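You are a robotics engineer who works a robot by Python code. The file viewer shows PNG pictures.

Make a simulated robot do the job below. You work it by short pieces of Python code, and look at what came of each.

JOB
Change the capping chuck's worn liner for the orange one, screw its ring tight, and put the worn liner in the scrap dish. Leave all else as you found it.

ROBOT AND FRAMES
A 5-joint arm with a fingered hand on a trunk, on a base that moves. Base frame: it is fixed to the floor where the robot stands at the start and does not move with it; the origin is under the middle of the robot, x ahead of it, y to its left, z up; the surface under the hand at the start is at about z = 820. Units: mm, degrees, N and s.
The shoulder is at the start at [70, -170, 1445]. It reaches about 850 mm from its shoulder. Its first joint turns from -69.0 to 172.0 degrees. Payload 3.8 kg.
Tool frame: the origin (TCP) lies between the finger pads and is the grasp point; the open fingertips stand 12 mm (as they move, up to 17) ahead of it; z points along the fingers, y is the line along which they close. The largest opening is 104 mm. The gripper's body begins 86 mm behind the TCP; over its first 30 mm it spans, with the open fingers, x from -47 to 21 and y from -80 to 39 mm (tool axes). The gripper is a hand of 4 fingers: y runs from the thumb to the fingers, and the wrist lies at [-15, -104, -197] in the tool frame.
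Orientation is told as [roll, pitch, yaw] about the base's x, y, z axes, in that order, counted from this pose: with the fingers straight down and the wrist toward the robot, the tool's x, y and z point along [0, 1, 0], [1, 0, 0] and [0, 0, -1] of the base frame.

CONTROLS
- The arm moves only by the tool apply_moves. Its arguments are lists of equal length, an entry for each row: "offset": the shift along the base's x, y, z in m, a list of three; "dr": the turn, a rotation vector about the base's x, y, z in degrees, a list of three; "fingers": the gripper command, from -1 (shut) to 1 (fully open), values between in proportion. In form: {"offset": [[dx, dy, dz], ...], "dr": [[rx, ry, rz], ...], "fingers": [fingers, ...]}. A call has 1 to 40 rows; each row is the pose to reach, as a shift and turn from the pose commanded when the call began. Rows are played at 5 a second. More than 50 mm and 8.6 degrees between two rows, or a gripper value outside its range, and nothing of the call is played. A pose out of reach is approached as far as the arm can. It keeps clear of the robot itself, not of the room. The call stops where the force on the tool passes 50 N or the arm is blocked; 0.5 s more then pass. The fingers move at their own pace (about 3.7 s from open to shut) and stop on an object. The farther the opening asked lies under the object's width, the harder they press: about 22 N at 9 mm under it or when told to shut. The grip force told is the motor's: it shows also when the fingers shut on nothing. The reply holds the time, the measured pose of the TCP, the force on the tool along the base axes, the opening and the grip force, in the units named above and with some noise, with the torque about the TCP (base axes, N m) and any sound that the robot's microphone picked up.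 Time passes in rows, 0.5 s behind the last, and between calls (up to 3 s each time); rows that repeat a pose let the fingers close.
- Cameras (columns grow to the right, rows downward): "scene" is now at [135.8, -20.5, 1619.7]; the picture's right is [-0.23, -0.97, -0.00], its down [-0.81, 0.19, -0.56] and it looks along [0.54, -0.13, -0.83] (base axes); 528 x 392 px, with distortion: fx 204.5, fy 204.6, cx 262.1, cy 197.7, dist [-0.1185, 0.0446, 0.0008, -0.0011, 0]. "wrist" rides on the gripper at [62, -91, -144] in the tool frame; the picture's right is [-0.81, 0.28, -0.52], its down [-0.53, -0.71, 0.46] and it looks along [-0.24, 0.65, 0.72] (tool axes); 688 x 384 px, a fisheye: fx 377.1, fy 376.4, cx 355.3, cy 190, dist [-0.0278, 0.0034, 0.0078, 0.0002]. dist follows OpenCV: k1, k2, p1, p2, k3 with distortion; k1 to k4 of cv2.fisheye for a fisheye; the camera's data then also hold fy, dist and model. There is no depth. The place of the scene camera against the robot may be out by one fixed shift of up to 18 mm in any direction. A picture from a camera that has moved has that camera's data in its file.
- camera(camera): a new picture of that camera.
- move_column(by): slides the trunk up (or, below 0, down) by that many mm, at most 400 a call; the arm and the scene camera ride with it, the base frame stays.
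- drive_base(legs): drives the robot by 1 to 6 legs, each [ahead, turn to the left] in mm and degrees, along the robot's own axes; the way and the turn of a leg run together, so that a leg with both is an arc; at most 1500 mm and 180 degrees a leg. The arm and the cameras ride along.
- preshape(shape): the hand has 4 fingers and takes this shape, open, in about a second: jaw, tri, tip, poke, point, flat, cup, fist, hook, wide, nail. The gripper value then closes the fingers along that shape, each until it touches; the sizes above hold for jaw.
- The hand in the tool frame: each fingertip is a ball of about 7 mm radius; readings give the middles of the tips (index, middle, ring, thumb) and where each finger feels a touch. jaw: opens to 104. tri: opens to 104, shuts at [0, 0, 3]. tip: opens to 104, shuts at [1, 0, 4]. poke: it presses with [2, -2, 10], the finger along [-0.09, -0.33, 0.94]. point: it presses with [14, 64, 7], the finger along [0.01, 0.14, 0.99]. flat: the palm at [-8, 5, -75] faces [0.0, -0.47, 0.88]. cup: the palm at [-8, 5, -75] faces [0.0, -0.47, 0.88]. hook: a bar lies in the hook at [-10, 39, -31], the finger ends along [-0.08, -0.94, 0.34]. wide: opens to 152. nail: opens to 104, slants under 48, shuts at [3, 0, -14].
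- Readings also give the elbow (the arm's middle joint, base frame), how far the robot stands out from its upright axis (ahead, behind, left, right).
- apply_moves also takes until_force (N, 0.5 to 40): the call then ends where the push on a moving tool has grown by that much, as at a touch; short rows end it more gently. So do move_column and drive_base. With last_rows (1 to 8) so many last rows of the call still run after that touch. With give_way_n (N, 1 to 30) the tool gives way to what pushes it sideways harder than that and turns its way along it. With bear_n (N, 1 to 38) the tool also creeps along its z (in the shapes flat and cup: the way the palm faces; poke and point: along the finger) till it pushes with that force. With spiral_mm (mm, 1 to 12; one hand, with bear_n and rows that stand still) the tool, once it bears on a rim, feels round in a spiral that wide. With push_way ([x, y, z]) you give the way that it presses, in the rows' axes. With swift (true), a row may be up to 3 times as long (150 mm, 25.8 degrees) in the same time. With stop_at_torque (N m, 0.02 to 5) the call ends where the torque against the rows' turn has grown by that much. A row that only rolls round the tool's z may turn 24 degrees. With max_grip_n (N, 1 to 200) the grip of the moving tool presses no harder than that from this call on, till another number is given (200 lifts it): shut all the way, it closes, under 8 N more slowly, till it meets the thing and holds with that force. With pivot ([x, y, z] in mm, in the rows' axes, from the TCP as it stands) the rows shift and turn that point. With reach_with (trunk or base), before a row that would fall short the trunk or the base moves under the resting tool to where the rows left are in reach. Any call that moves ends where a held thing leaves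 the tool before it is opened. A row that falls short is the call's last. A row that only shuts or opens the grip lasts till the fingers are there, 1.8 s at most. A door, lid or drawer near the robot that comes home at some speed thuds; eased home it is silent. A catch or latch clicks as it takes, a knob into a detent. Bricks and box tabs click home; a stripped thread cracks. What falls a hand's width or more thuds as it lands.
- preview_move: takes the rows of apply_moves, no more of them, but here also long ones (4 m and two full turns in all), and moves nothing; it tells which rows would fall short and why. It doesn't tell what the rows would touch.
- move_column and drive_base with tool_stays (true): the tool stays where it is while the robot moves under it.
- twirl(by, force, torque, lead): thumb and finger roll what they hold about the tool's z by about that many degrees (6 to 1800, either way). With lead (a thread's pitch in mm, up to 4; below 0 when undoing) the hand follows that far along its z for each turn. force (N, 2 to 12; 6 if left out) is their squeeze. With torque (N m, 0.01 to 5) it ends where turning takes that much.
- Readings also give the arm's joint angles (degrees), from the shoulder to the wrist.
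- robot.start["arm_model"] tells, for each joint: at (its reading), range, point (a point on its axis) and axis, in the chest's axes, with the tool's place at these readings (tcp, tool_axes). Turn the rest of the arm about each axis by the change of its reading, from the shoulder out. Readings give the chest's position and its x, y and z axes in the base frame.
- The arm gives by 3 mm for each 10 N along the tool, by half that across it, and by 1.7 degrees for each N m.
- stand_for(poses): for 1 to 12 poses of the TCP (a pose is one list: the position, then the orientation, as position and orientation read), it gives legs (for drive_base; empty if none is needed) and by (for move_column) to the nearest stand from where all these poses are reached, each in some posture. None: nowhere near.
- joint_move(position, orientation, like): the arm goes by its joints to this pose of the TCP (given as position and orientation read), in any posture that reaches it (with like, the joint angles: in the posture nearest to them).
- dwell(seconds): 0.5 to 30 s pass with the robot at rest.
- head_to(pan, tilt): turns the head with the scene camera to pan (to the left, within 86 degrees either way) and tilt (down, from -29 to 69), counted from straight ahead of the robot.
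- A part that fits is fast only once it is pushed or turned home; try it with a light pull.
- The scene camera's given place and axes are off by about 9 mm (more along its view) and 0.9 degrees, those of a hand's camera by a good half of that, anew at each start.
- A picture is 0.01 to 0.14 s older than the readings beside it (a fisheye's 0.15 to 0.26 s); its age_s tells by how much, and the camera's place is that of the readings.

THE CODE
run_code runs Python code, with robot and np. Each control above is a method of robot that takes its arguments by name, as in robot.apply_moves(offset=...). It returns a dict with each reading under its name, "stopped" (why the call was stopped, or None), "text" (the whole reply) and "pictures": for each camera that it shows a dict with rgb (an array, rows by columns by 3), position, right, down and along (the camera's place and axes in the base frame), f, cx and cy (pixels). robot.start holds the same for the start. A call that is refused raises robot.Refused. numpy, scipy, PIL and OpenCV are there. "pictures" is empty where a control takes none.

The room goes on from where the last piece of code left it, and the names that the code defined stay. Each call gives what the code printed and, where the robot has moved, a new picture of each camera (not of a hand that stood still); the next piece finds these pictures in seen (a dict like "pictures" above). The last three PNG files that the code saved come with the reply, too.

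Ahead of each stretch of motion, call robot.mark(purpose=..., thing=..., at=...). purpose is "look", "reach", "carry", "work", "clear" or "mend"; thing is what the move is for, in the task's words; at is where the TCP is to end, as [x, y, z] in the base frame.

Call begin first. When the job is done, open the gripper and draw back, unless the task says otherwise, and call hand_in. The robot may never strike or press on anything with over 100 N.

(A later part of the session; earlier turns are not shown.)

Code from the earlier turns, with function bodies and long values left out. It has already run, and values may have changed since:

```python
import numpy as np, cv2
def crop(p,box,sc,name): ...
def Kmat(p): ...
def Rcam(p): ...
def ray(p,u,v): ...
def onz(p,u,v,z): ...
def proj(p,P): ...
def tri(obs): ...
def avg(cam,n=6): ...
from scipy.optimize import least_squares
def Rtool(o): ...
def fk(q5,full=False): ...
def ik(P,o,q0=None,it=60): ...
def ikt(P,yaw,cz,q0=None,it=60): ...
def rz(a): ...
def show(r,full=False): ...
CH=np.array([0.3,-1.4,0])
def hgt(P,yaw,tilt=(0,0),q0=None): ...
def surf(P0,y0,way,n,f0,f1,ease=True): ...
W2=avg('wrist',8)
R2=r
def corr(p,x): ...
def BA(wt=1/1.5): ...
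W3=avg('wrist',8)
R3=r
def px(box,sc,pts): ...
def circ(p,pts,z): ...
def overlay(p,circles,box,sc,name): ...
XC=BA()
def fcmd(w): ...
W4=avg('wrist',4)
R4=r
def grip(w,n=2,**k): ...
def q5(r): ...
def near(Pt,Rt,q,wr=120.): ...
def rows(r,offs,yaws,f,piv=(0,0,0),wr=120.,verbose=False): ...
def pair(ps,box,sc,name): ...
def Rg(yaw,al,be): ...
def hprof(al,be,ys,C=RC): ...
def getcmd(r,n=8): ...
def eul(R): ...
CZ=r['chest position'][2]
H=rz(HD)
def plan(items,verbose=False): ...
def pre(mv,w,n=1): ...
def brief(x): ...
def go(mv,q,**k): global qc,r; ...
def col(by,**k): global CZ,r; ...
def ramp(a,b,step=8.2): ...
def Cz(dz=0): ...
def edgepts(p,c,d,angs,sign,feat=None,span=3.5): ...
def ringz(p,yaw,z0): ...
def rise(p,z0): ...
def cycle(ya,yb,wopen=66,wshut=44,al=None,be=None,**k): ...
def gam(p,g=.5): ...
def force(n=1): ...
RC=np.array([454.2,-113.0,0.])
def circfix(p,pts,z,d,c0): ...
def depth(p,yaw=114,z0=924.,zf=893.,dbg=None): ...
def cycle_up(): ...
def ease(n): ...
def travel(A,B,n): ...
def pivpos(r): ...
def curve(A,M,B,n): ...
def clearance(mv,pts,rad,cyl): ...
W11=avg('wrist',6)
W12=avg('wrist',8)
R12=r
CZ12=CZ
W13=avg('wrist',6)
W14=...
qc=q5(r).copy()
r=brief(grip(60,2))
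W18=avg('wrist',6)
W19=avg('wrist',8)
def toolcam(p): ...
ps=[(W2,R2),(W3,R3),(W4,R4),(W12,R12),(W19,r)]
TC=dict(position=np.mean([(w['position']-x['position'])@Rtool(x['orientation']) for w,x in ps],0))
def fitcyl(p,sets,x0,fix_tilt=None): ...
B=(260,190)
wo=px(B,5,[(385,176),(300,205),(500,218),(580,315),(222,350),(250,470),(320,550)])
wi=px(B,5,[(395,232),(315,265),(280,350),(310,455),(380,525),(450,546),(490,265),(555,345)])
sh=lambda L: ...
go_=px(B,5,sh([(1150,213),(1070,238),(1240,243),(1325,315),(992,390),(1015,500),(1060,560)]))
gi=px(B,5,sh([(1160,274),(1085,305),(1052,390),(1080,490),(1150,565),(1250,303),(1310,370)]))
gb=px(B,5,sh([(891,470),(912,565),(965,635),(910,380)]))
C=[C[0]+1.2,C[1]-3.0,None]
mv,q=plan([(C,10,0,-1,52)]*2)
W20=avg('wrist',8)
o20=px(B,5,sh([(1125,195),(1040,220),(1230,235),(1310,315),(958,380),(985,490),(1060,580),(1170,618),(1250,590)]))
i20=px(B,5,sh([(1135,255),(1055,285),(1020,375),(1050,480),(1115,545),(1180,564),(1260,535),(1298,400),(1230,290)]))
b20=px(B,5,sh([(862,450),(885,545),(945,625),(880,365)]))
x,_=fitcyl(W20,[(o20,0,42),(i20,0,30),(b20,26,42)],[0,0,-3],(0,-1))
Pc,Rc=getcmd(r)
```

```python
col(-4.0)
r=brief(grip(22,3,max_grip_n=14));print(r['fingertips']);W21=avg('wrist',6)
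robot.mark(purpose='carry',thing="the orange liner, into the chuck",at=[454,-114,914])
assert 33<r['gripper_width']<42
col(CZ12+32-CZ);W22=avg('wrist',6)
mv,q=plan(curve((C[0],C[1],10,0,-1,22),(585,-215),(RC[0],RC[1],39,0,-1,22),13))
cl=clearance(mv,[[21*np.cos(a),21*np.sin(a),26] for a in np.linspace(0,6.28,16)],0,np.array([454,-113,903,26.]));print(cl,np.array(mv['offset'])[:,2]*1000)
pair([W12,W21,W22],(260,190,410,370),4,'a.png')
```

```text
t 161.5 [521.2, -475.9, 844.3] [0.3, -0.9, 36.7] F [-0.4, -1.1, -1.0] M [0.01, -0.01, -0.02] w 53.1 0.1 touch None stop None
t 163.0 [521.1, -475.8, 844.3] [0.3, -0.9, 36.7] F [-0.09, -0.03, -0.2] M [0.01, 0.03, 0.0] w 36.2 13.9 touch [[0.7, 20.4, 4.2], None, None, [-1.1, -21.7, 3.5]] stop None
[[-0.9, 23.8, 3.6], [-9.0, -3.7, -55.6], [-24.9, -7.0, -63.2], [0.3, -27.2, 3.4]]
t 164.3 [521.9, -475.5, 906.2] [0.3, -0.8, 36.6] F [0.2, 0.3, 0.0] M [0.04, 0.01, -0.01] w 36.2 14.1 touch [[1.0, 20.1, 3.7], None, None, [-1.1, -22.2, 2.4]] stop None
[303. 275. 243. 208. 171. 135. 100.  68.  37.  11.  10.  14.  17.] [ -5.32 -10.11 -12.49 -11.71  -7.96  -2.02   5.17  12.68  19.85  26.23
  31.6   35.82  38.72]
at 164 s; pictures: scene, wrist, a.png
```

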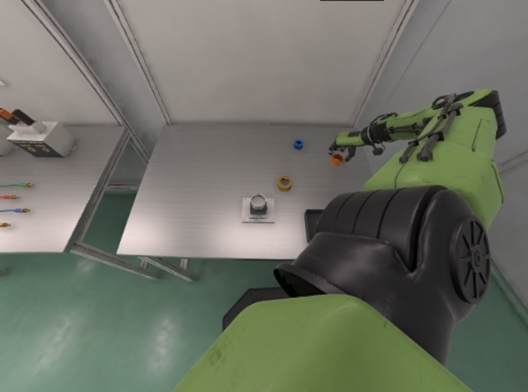

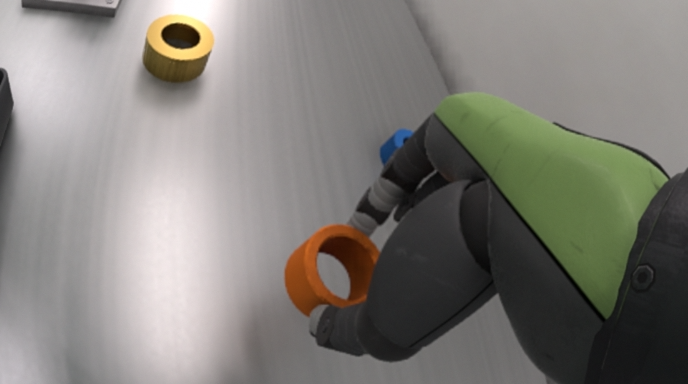

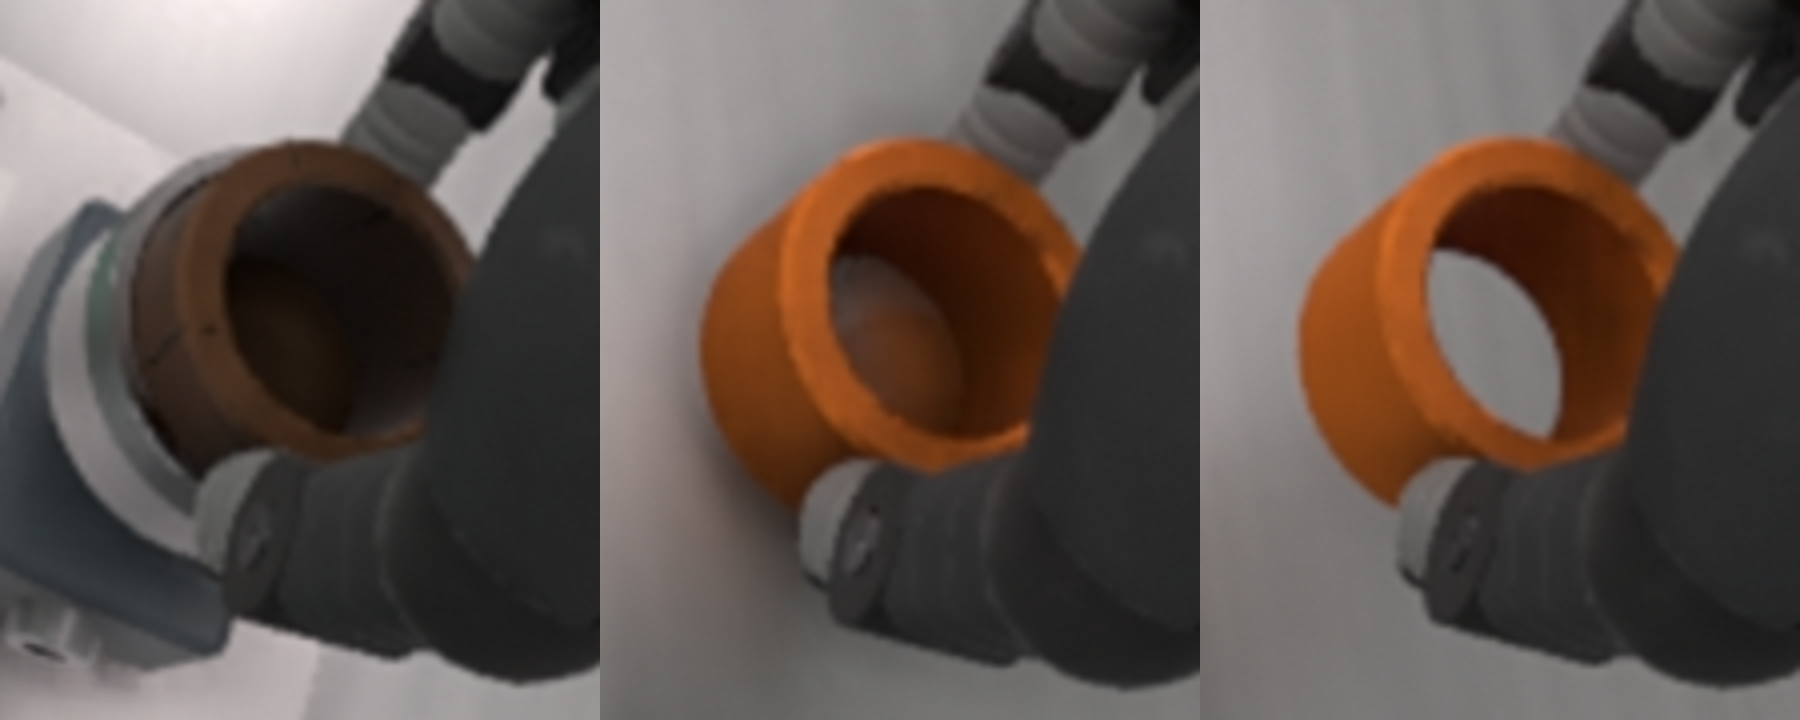

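```python
mv,q=plan(curve((C[0],C[1],10,0,-1,22),(575,-180),(RC[0]+.2,RC[1]+.2,39,0,-1,22),13))
cl=clearance(mv,[[21*np.cos(a),21*np.sin(a),26] for a in np.linspace(0,6.28,16)],0,np.array([454,-113,903,26.]));print(cl)
go(mv,q);col(-12);W23=avg('wrist',8)
pair([W13,W23],(170,190,400,384),4,'a.png');pair([W13,W23],(260,210,390,350),6,'b.png')
S23=avg('scene',8);crop(S23,(235,170,285,225),16,'c.png')
```

```text
[300. 269. 232. 194. 155. 117.  83.  52.  26.  10.  14.  16.  17.]
t 167.3 [454.6, -113.3, 944.9] [0.4, -1.1, 65.9] F [-0.2, -0.8, 0.4] M [-0.03, -0.04, 0.01] w 36.2 14.3 touch [[1.3, 20.5, 4.2], None, None, [-1.0, -21.6, 3.0]] stop None
t 168.2 [453.7, -113.6, 934.7] [-0.1, -1.1, 65.7] F [-0.1, 0.3, 0.2] M [-0.03, -0.03, 0.02] w 36.2 13.9 touch [[0.7, 20.5, 4.2], None, None, [0.0, -21.6, 3.3]] stop None
at 168 s; pictures: scene, wrist, a.png, b.png, c.png
```

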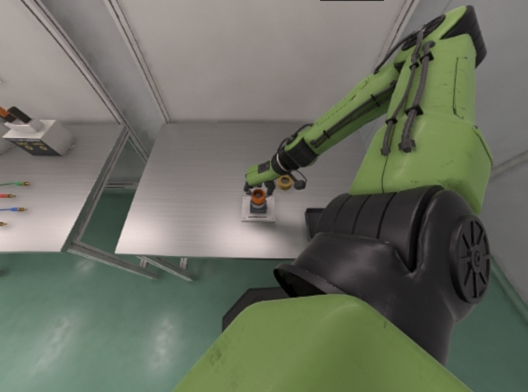

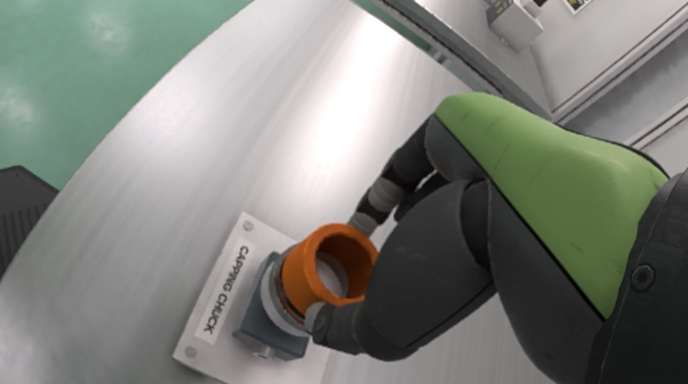

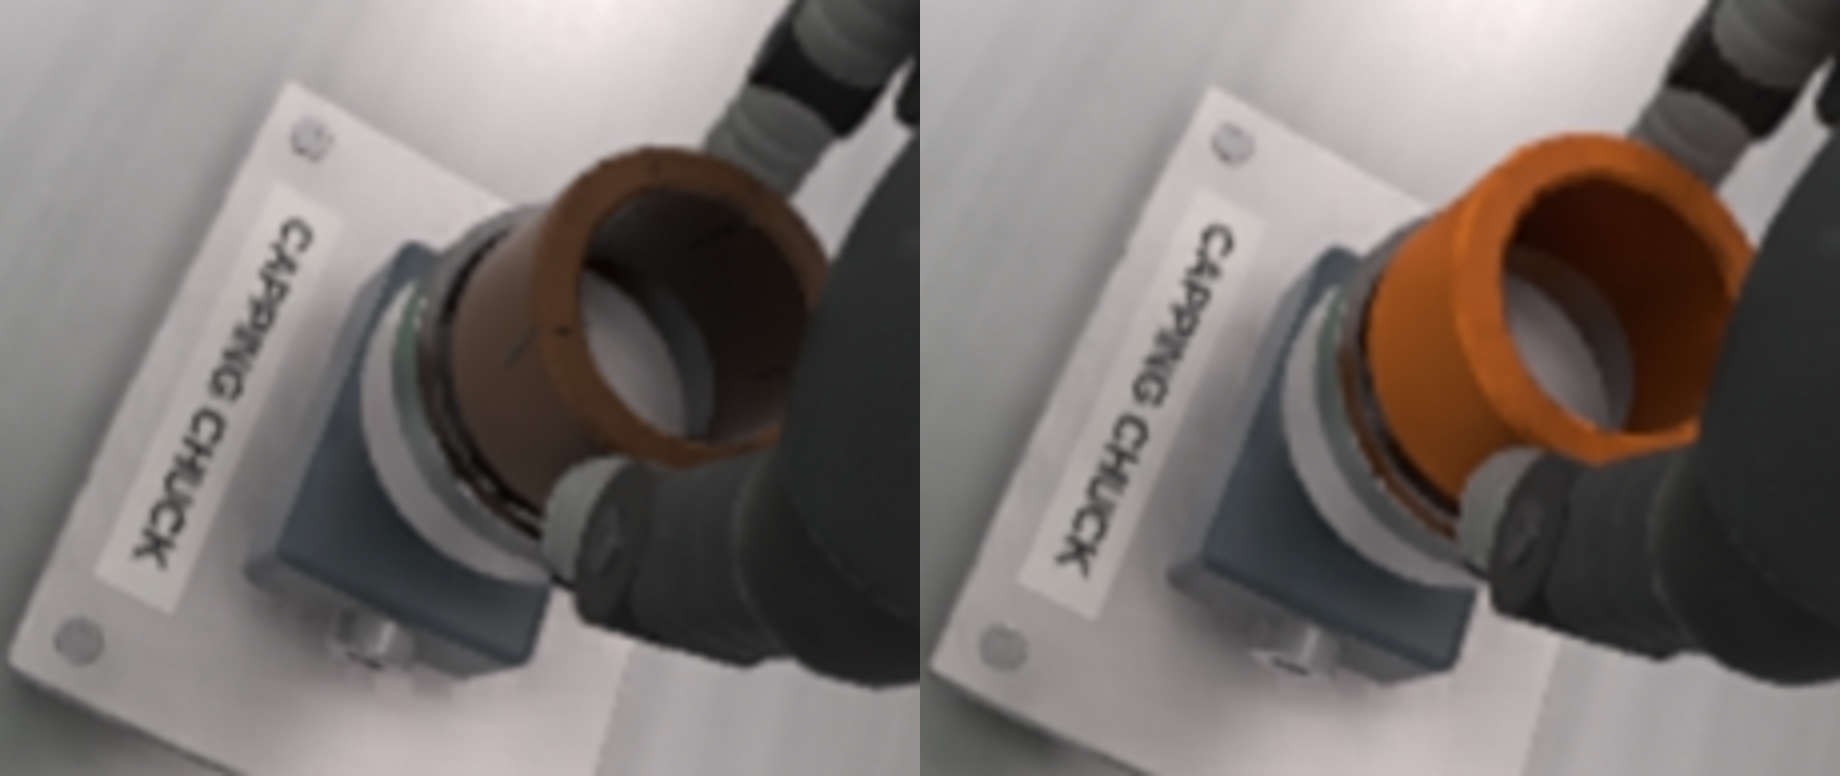

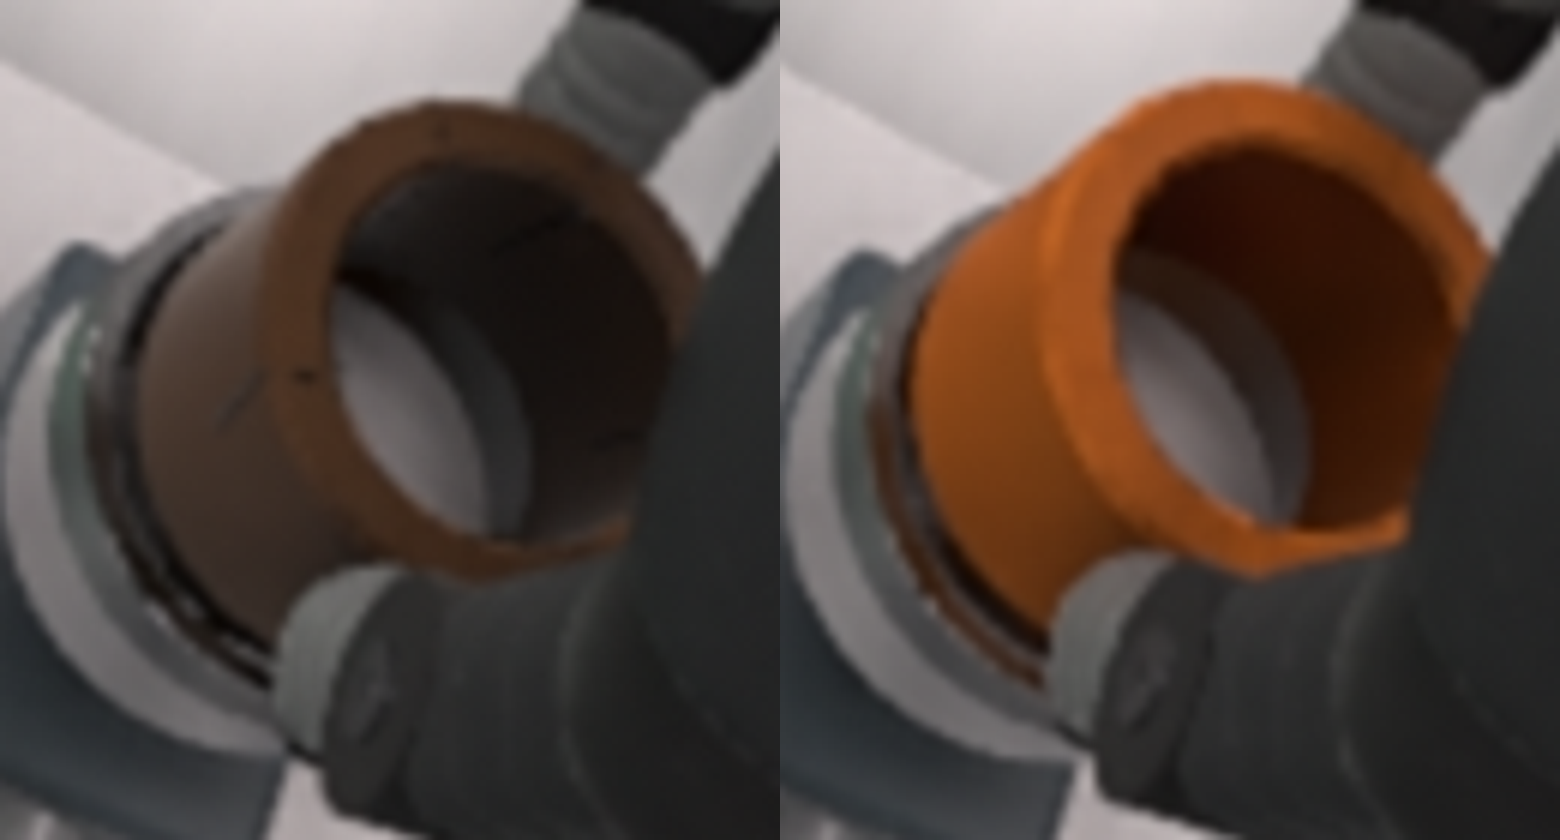

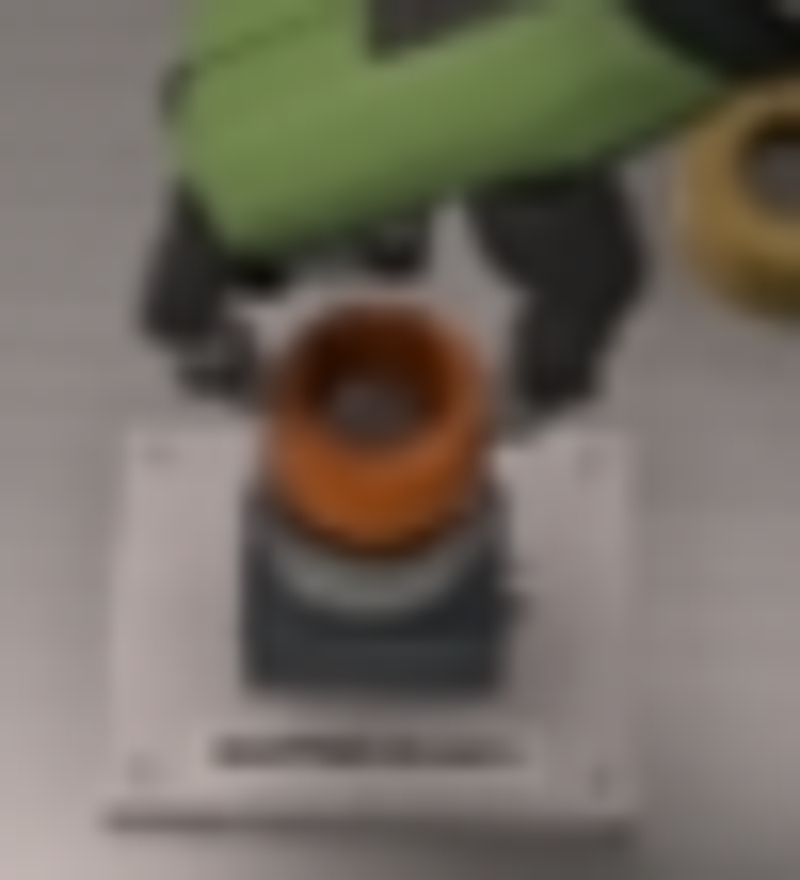

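```python
def shift(a,b,box):
    A=cv2.cvtColor(a['rgb'],cv2.COLOR_RGB2GRAY).astype(np.float32);Bb=cv2.cvtColor(b['rgb'],cv2.COLOR_RGB2GRAY).astype(np.float32)
    T=A[box[1]:box[3],box[0]:box[2]];M=np.array([[1,0,box[0]],[0,1,box[1]]],np.float32)
    cc,M=cv2.findTransformECC(T,Bb,M,cv2.MOTION_TRANSLATION,(3,100,1e-5),None,3);return M[:,2]-box[:2],cc
print(shift(W13,W23,(240,290,275,345)),shift(W13,W23,(260,325,300,352)),shift(W13,W23,(190,230,250,340)))
B6=(260,210);sh=lambda L:[(u-780,v) for u,v in L]
p=corr(W23,XC);pw=corr(W13,XC)
ob_=px(B6,6,sh([(912,405),(925,500),(975,585),(1030,630),(935,300)]));oi_=px(B6,6,sh([(1150,250),(1220,275),(1280,345),(1310,440),(1298,520)]));fl=px(B6,6,sh([(1130,290),(1190,325),(1245,400),(1273,480),(1275,525)]))
wb_=px(B6,6,[(138,415),(152,510),(200,592),(255,635),(160,315)]);wi_=px(B6,6,[(375,263),(440,290),(503,360),(533,450),(522,530)]);flw=px(B6,6,[(345,284),(405,320),(460,395),(488,475),(490,530)])
for nm,pp,a,b,c in(('orange',p,ob_,oi_,fl),('worn',pw,wb_,wi_,flw)):
    print(nm,circfix(pp,a,909.5,42,RC),circfix(pp,b,909.5,30,RC),'pocket',circfix(pp,c,889.5,44,RC))
print('seated',circfix(corr(W12,XC),wo,915,42,RC),circfix(corr(W12,XC),wi,915,31,RC))
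crop(W14,(215,275,305,360),11,'a.png')
```

```text
(array([0.62, 1.26]), 0.994584861989562) (array([1.16, 1.44]), 0.9957538902084665) (array([0.72, 1.47]), 0.9961908431480087)
orange [ 450.42 -114.77  909.5 ] [ 452.82 -112.25  909.5 ] pocket [ 453.49 -113.49  889.5 ]
worn [ 452.72 -116.69  909.5 ] [ 454.7  -114.81  909.5 ] pocket [ 454.69 -114.23  889.5 ]
seated [ 452.95 -113.86  915.  ] [ 453.33 -113.9   915.  ]
at 168 s; pictures: a.png
```

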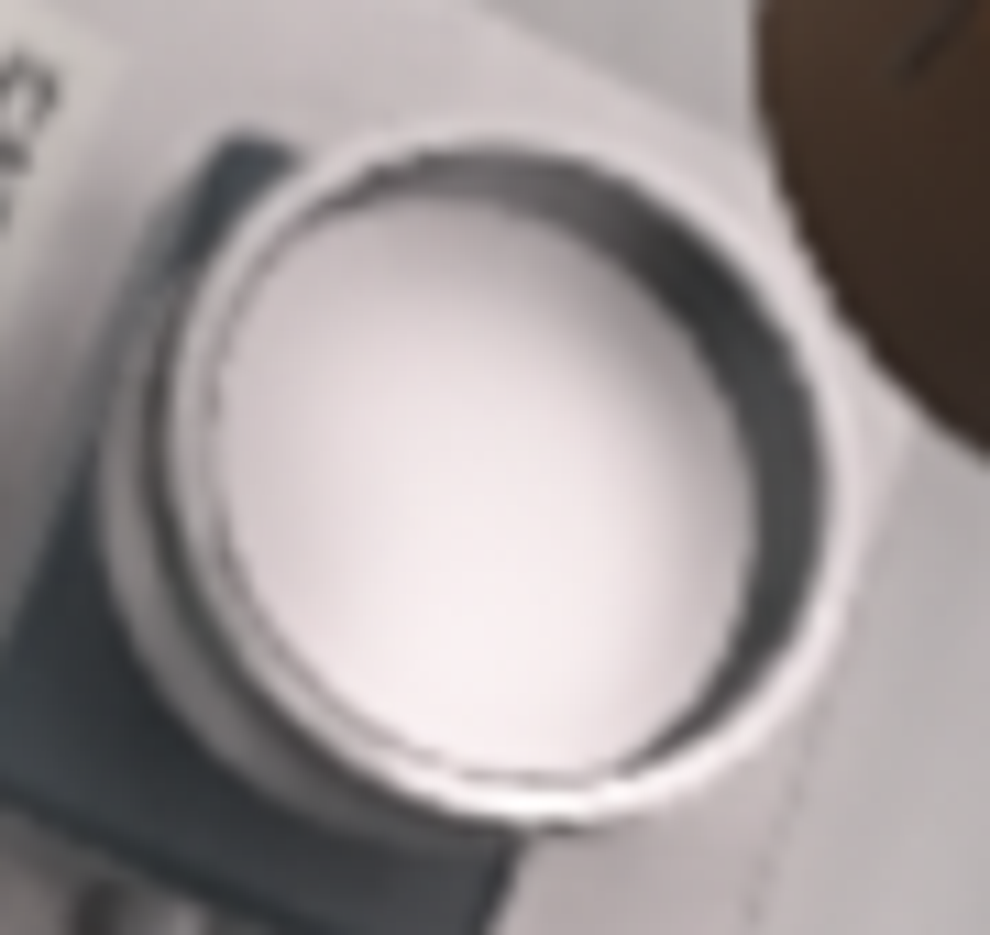

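```python
pin=px((215,275),11,[(500,148),(640,190),(770,315),(827,490),(780,660),(660,755),(540,778),(400,740),(270,620),(215,430),(330,200)])
pout=px((215,275),11,[(168,430),(225,630),(380,782),(550,822),(700,785),(820,660)])
for z in(898,901,904):print(circ(corr(W14,XC),pin,z),circ(corr(W14,XC),pout,z))
LC=[RC[0]+1.3,RC[1]-.5,None]
mv,q=plan([(LC,39,0,-1,22)]);print(mv)
go(mv,q)
col(-25,until_force=4);print(CZ,CZ12,R12['position'])
W24=avg('wrist',8);pair([W12,W24],(260,190,410,370),5,'a.png')
```

```text
(array([ 455.1 , -112.75,  898.  ]), np.float64(45.36), np.float64(0.13)) (array([ 454.73, -113.23,  898.  ]), np.float64(50.84), np.float64(0.09))
(array([ 454.11, -113.38,  901.  ]), np.float64(44.86), np.float64(0.13)) (array([ 453.75, -113.85,  901.  ]), np.float64(50.28), np.float64(0.09))
(array([ 453.13, -114.01,  904.  ]), np.float64(44.37), np.float64(0.12)) (array([ 452.77, -114.48,  904.  ]), np.float64(49.72), np.float64(0.09))
{'offset': [[0.0010999972541752658, -0.0007000038972345787, -0.000157592492691208]], 'dr': [[0.0, 0.0, 0.0]], 'fingers': [-0.5769230769230769]}
t 168.6 [455.8, -113.3, 933.5] [-0.1, -1.1, 65.7] F [-0.4, -0.6, -1.2] M [0.0, 0.0, -0.05] w 35.8 14.5 touch [[0.8, 19.9, 3.7], None, None, [-0.2, -21.3, 2.8]] stop None
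t 170.1 [454.2, -113.7, 926.3] [-0.1, -1.2, 65.7] F [-0.4, 0.1, 0.8] M [-0.01, 0.0, 0.01] w 36.2 14.2 touch [[0.3, 19.9, 4.1], None, None, [-1.4, -22.0, 3.1]] stop the force on the tool changed by as much as was asked; the commanded pose is now the measured one
1325.6 1314.2 [454.4, -113.9, 913.9]
at 170 s; pictures: scene, wrist, a.png
```

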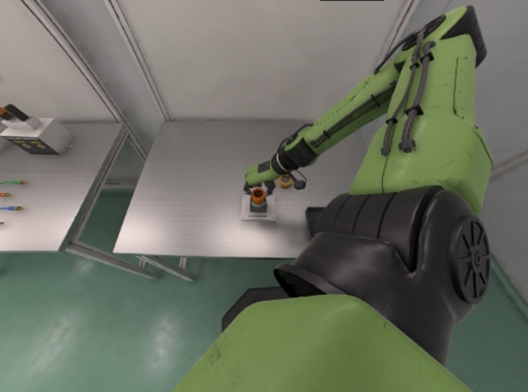

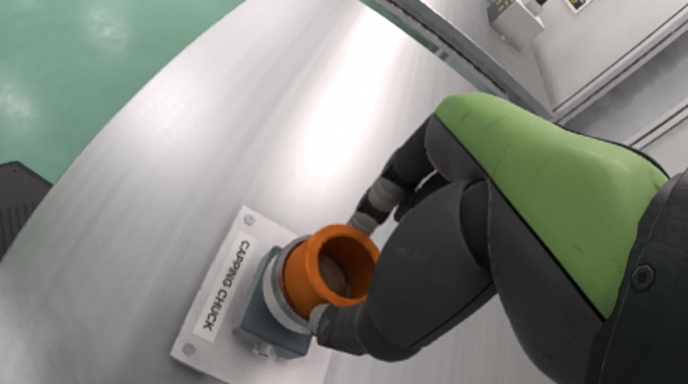

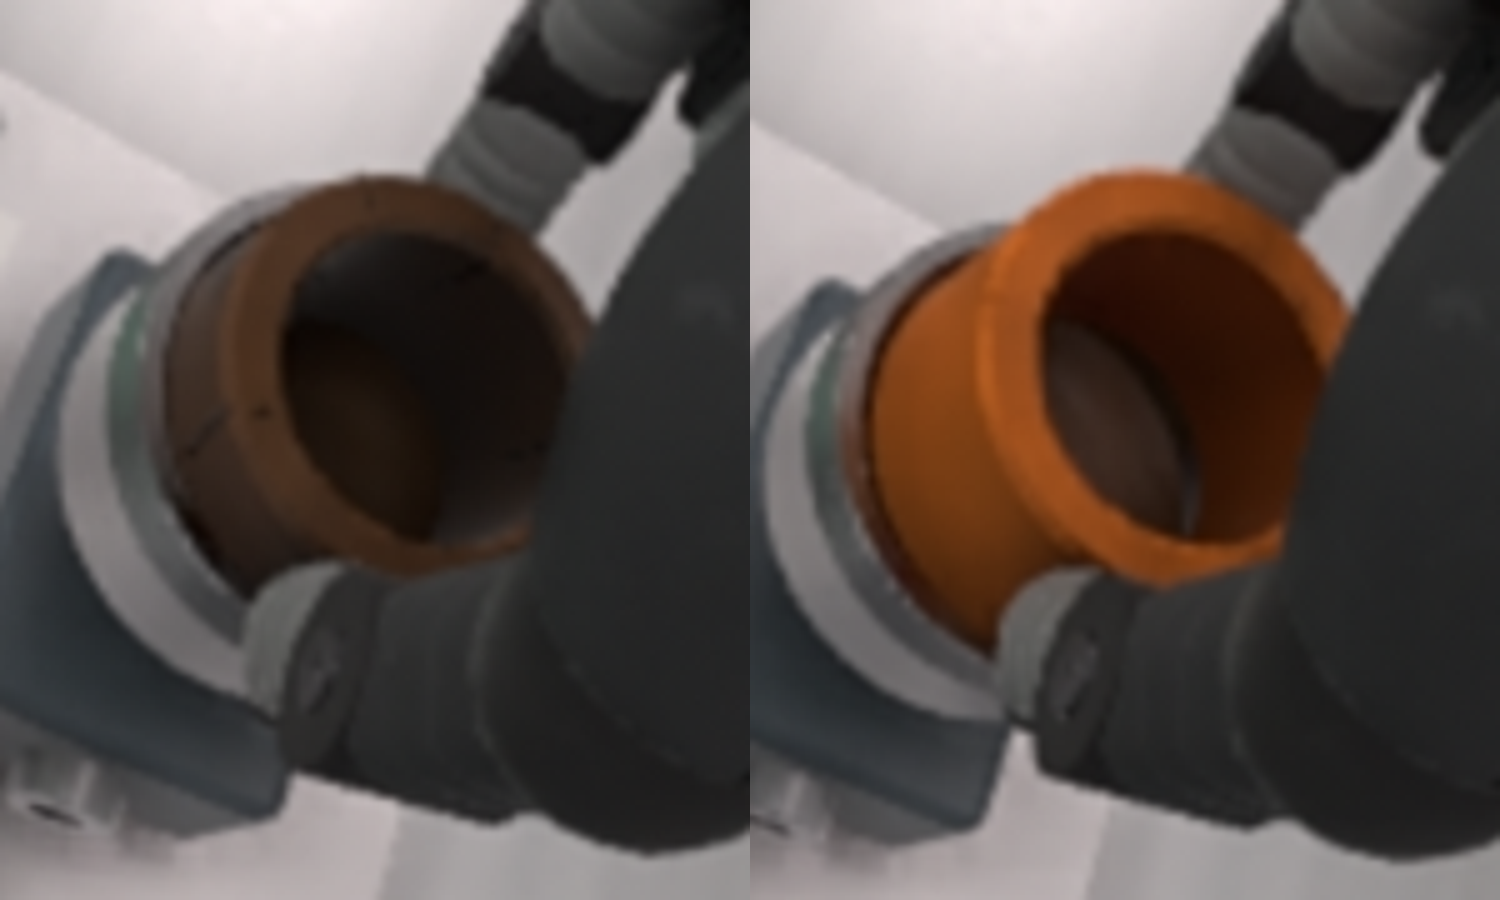

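```python
W24=avg('wrist',16);qc=q5(r).copy()
crop(gam(W24,.6),(265,215,365,340),9,'a.png');S24=avg('scene',16);crop(S24,(243,183,275,215),28,'b.png')
```

```text
at 170 s; pictures: a.png, b.png
```

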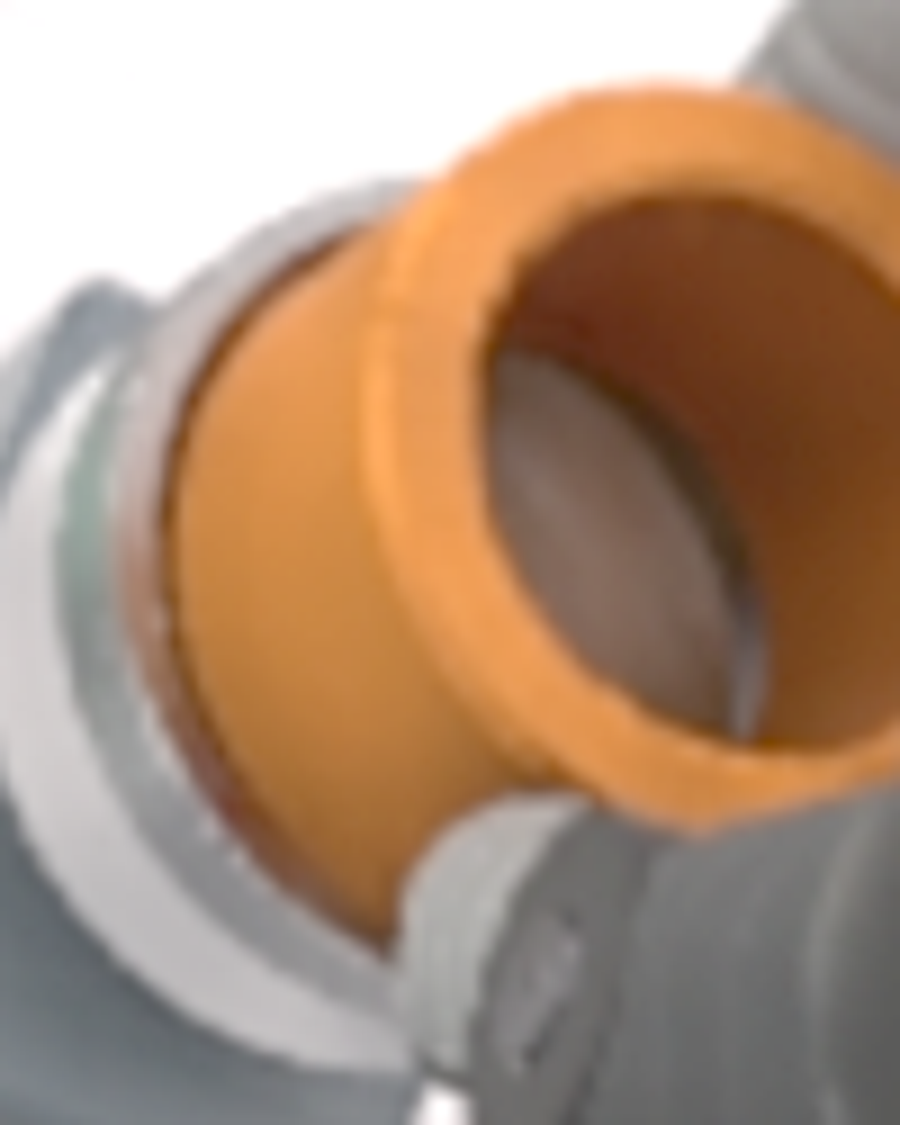

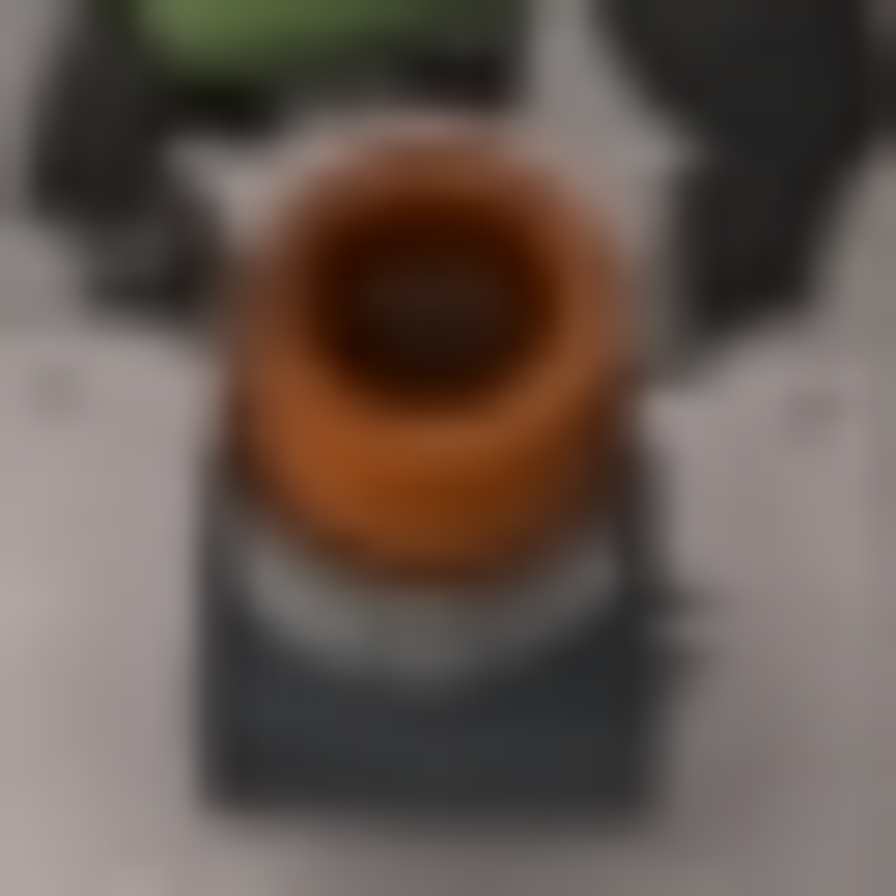

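```python
B9=(265,215);p=corr(W24,XC)
ro_=px(B9,9,[(400,178),(300,202),(200,272),(135,375),(110,500),(122,630),(170,750),(250,857),(340,932),(385,958)])
ri_=px(B9,9,[(345,230),(270,275),(205,358),(168,460),(160,560),(175,660)])
lb_=px(B9,9,[(280,295),(225,355),(188,440),(176,540),(192,665),(240,775),(305,865),(365,922)])
for nm,pts,d in(('rim out',ro_,50.3),('rim in',ri_,44.8),('liner',lb_,43.2),('liner',lb_,42.4)):print(nm,circ(p,pts,901),circfix(p,pts,901,d,RC))
c=circfix(p,ro_,901,50.3,RC)
for pts in(ri_,lb_):
    Q=np.array([onz(p,u,v,901)[:2]-c[:2] for u,v in pts]);print(np.c_[np.degrees(np.arctan2(Q[:,1],Q[:,0]))%360,np.linalg.norm(Q,axis=1)].T)
```

```text
rim out (array([ 454.12, -113.22,  901.  ]), np.float64(50.01), np.float64(0.07)) [ 454.31 -113.22  901.  ]
rim in (array([ 456.6, -114.1,  901. ]), np.float64(49.03), np.float64(0.05)) [ 454.47 -113.15  901.  ]
liner (array([ 457.23, -114.4 ,  901.  ]), np.float64(48.37), np.float64(0.1)) [ 454.28 -114.57  901.  ]
liner (array([ 457.23, -114.4 ,  901.  ]), np.float64(48.37), np.float64(0.1)) [ 453.84 -114.61  901.  ]
[[117.1  132.57 150.83 168.67 184.1  198.72]
 [ 22.57  22.39  22.08  22.04  22.24  22.61]]
[[133.48 148.35 164.43 180.84 200.01 217.09 232.22 243.21]
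 [ 21.14  21.2   21.17  21.21  21.74  22.3   23.11  23.83]]
at 170 s; pictures: none, as the robot has not moved
```

```python
def nudge(dx,dy,w,n=1):
    pc,Rc=fk(qc);q,J=near(pc,Rc,qc);nn=np.linalg.svd(J)[0][:,-1];nb=H@nn[:3]
    o=np.array([dx,dy,-(nb[0]*dx+nb[1]*dy)/nb[2]]);q,_=near(pc+H.T@o,Rc,qc)
    return dict(offset=[(o/1000*(i+1)/n).tolist() for i in range(n)],dr=[[0,0,0]]*n,fingers=[fcmd(w)]*n),q
mv,q=nudge(-.2,1.4,22);print(mv);go(mv,q);W25=avg('wrist',8)
col(-17,until_force=4);print(CZ,CZ12,R12['position'])
W26=avg('wrist',12);pair([gam(W25,.6),gam(W26,.6)],(265,215,365,340),8,'a.png')
```

```text
code18:10: RuntimeWarning: divide by zero encountered in scalar divide
  q=np.clip(q+np.degrees(dq*min(1,.2/m)),lo[:5],hi[:5])
{'offset': [[-0.0002, 0.0014, 0.0011039315865131157]], 'dr': [[0, 0, 0]], 'fingers': [-0.5769230769230769]}
t 170.5 [455.1, -111.9, 926.0] [-0.1, -1.1, 65.7] F [-0.6, 0.3, -0.5] M [0.0, 0.02, -0.02] w 36.1 14.1 touch [[0.8, 20.1, 4.9], None, None, [-1.2, -22.3, 2.7]] stop None
t 171.7 [455.2, -113.0, 921.9] [-0.1, -1.2, 65.7] F [0.2, -0.8, -0.1] M [0.01, 0.02, 0.0] w 36.2 14.5 touch [[0.9, 20.3, 4.5], None, None, [1.1, -22.8, 2.8]] stop the force on the tool changed by as much as was asked; the commanded pose is now the measured one
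1321.4 1314.2 [454.4, -113.9, 913.9]
at 172 s; pictures: scene, wrist, a.png
```

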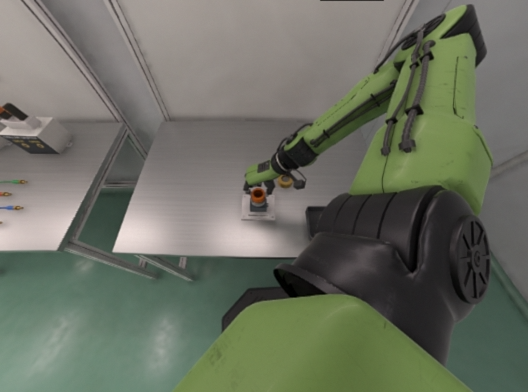

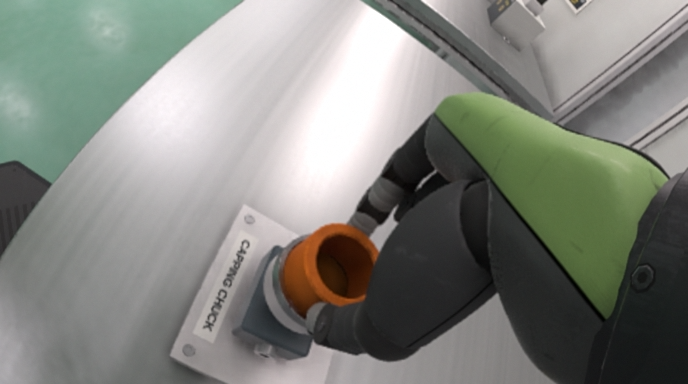

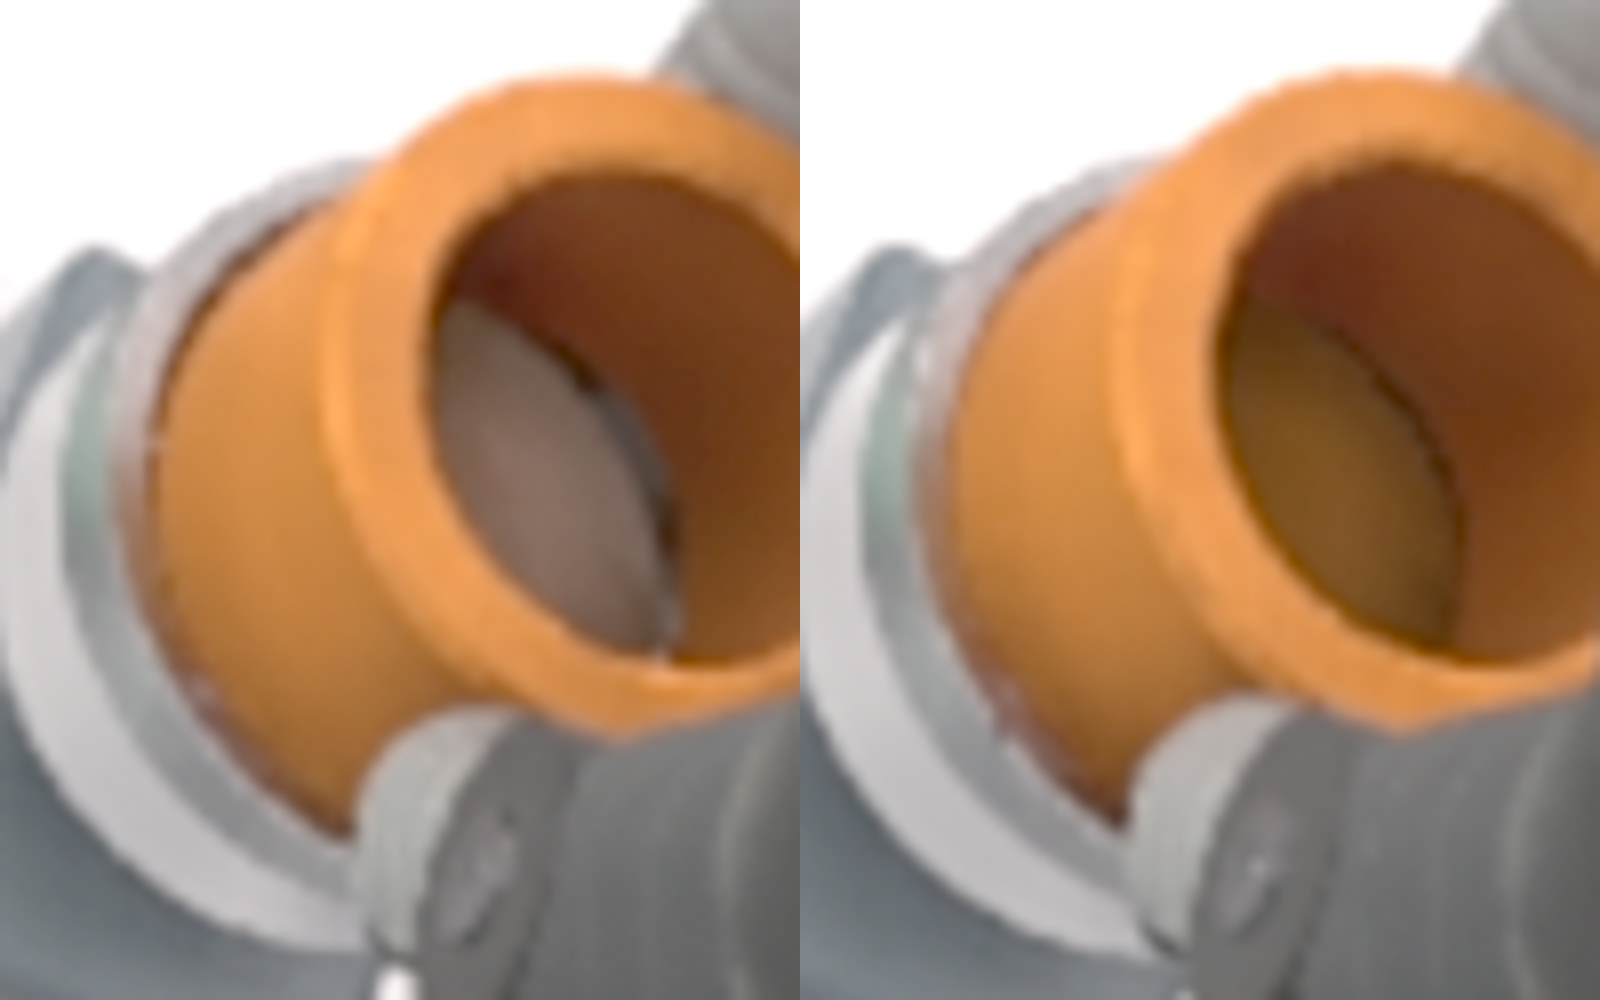

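```python
W26=avg('wrist',24);qc=q5(r).copy()
def gray(p,ch=None,g=.6):
    q=dict(p);a=p['rgb'].astype(float);a=a@[.299,.587,.114] if ch is None else a[...,ch]
    q['rgb']=np.repeat((255*(a/160).clip(0,1)**g).astype(np.uint8)[...,None],3,2);return q
pair([gray(W24),gray(W26)],(265,215,365,340),9,'a.png')
pair([gray(W22),gray(W11)],(265,215,365,340),9,'b.png')
print(shift(W24,W26,(190,230,250,340)),shift(W24,W26,(245,280,275,345)),shift(W24,W26,(480,0,600,80)))
print(shift(W24,W25,(190,230,250,340)),shift(W24,W25,(245,280,275,345)),shift(W24,W25,(480,0,600,80)))
print(shift(W12,W26,(480,0,600,80)),shift(W23,W26,(480,0,600,80)))
S26=avg('scene',16);pair([S24,S26],(243,183,275,215),24,'c.png')
```

```text
(array([ 0.25, -0.06]), 0.9964331525278189) (array([0.88, 0.09]), 0.9964992115161576) (array([ 0.53, -0.24]), 0.9886220425858147)
(array([ 0.78, -0.13]), 0.9963646632877612) (array([ 1.  , -0.26]), 0.9967753523346758) (array([-0.24, -0.16]), 0.9936149299641126)
(array([-2.84,  2.84]), 0.9943929420886862) (array([ 1.9 , -1.65]), 0.9931358161357127)
at 172 s; pictures: a.png, b.png, c.png
```

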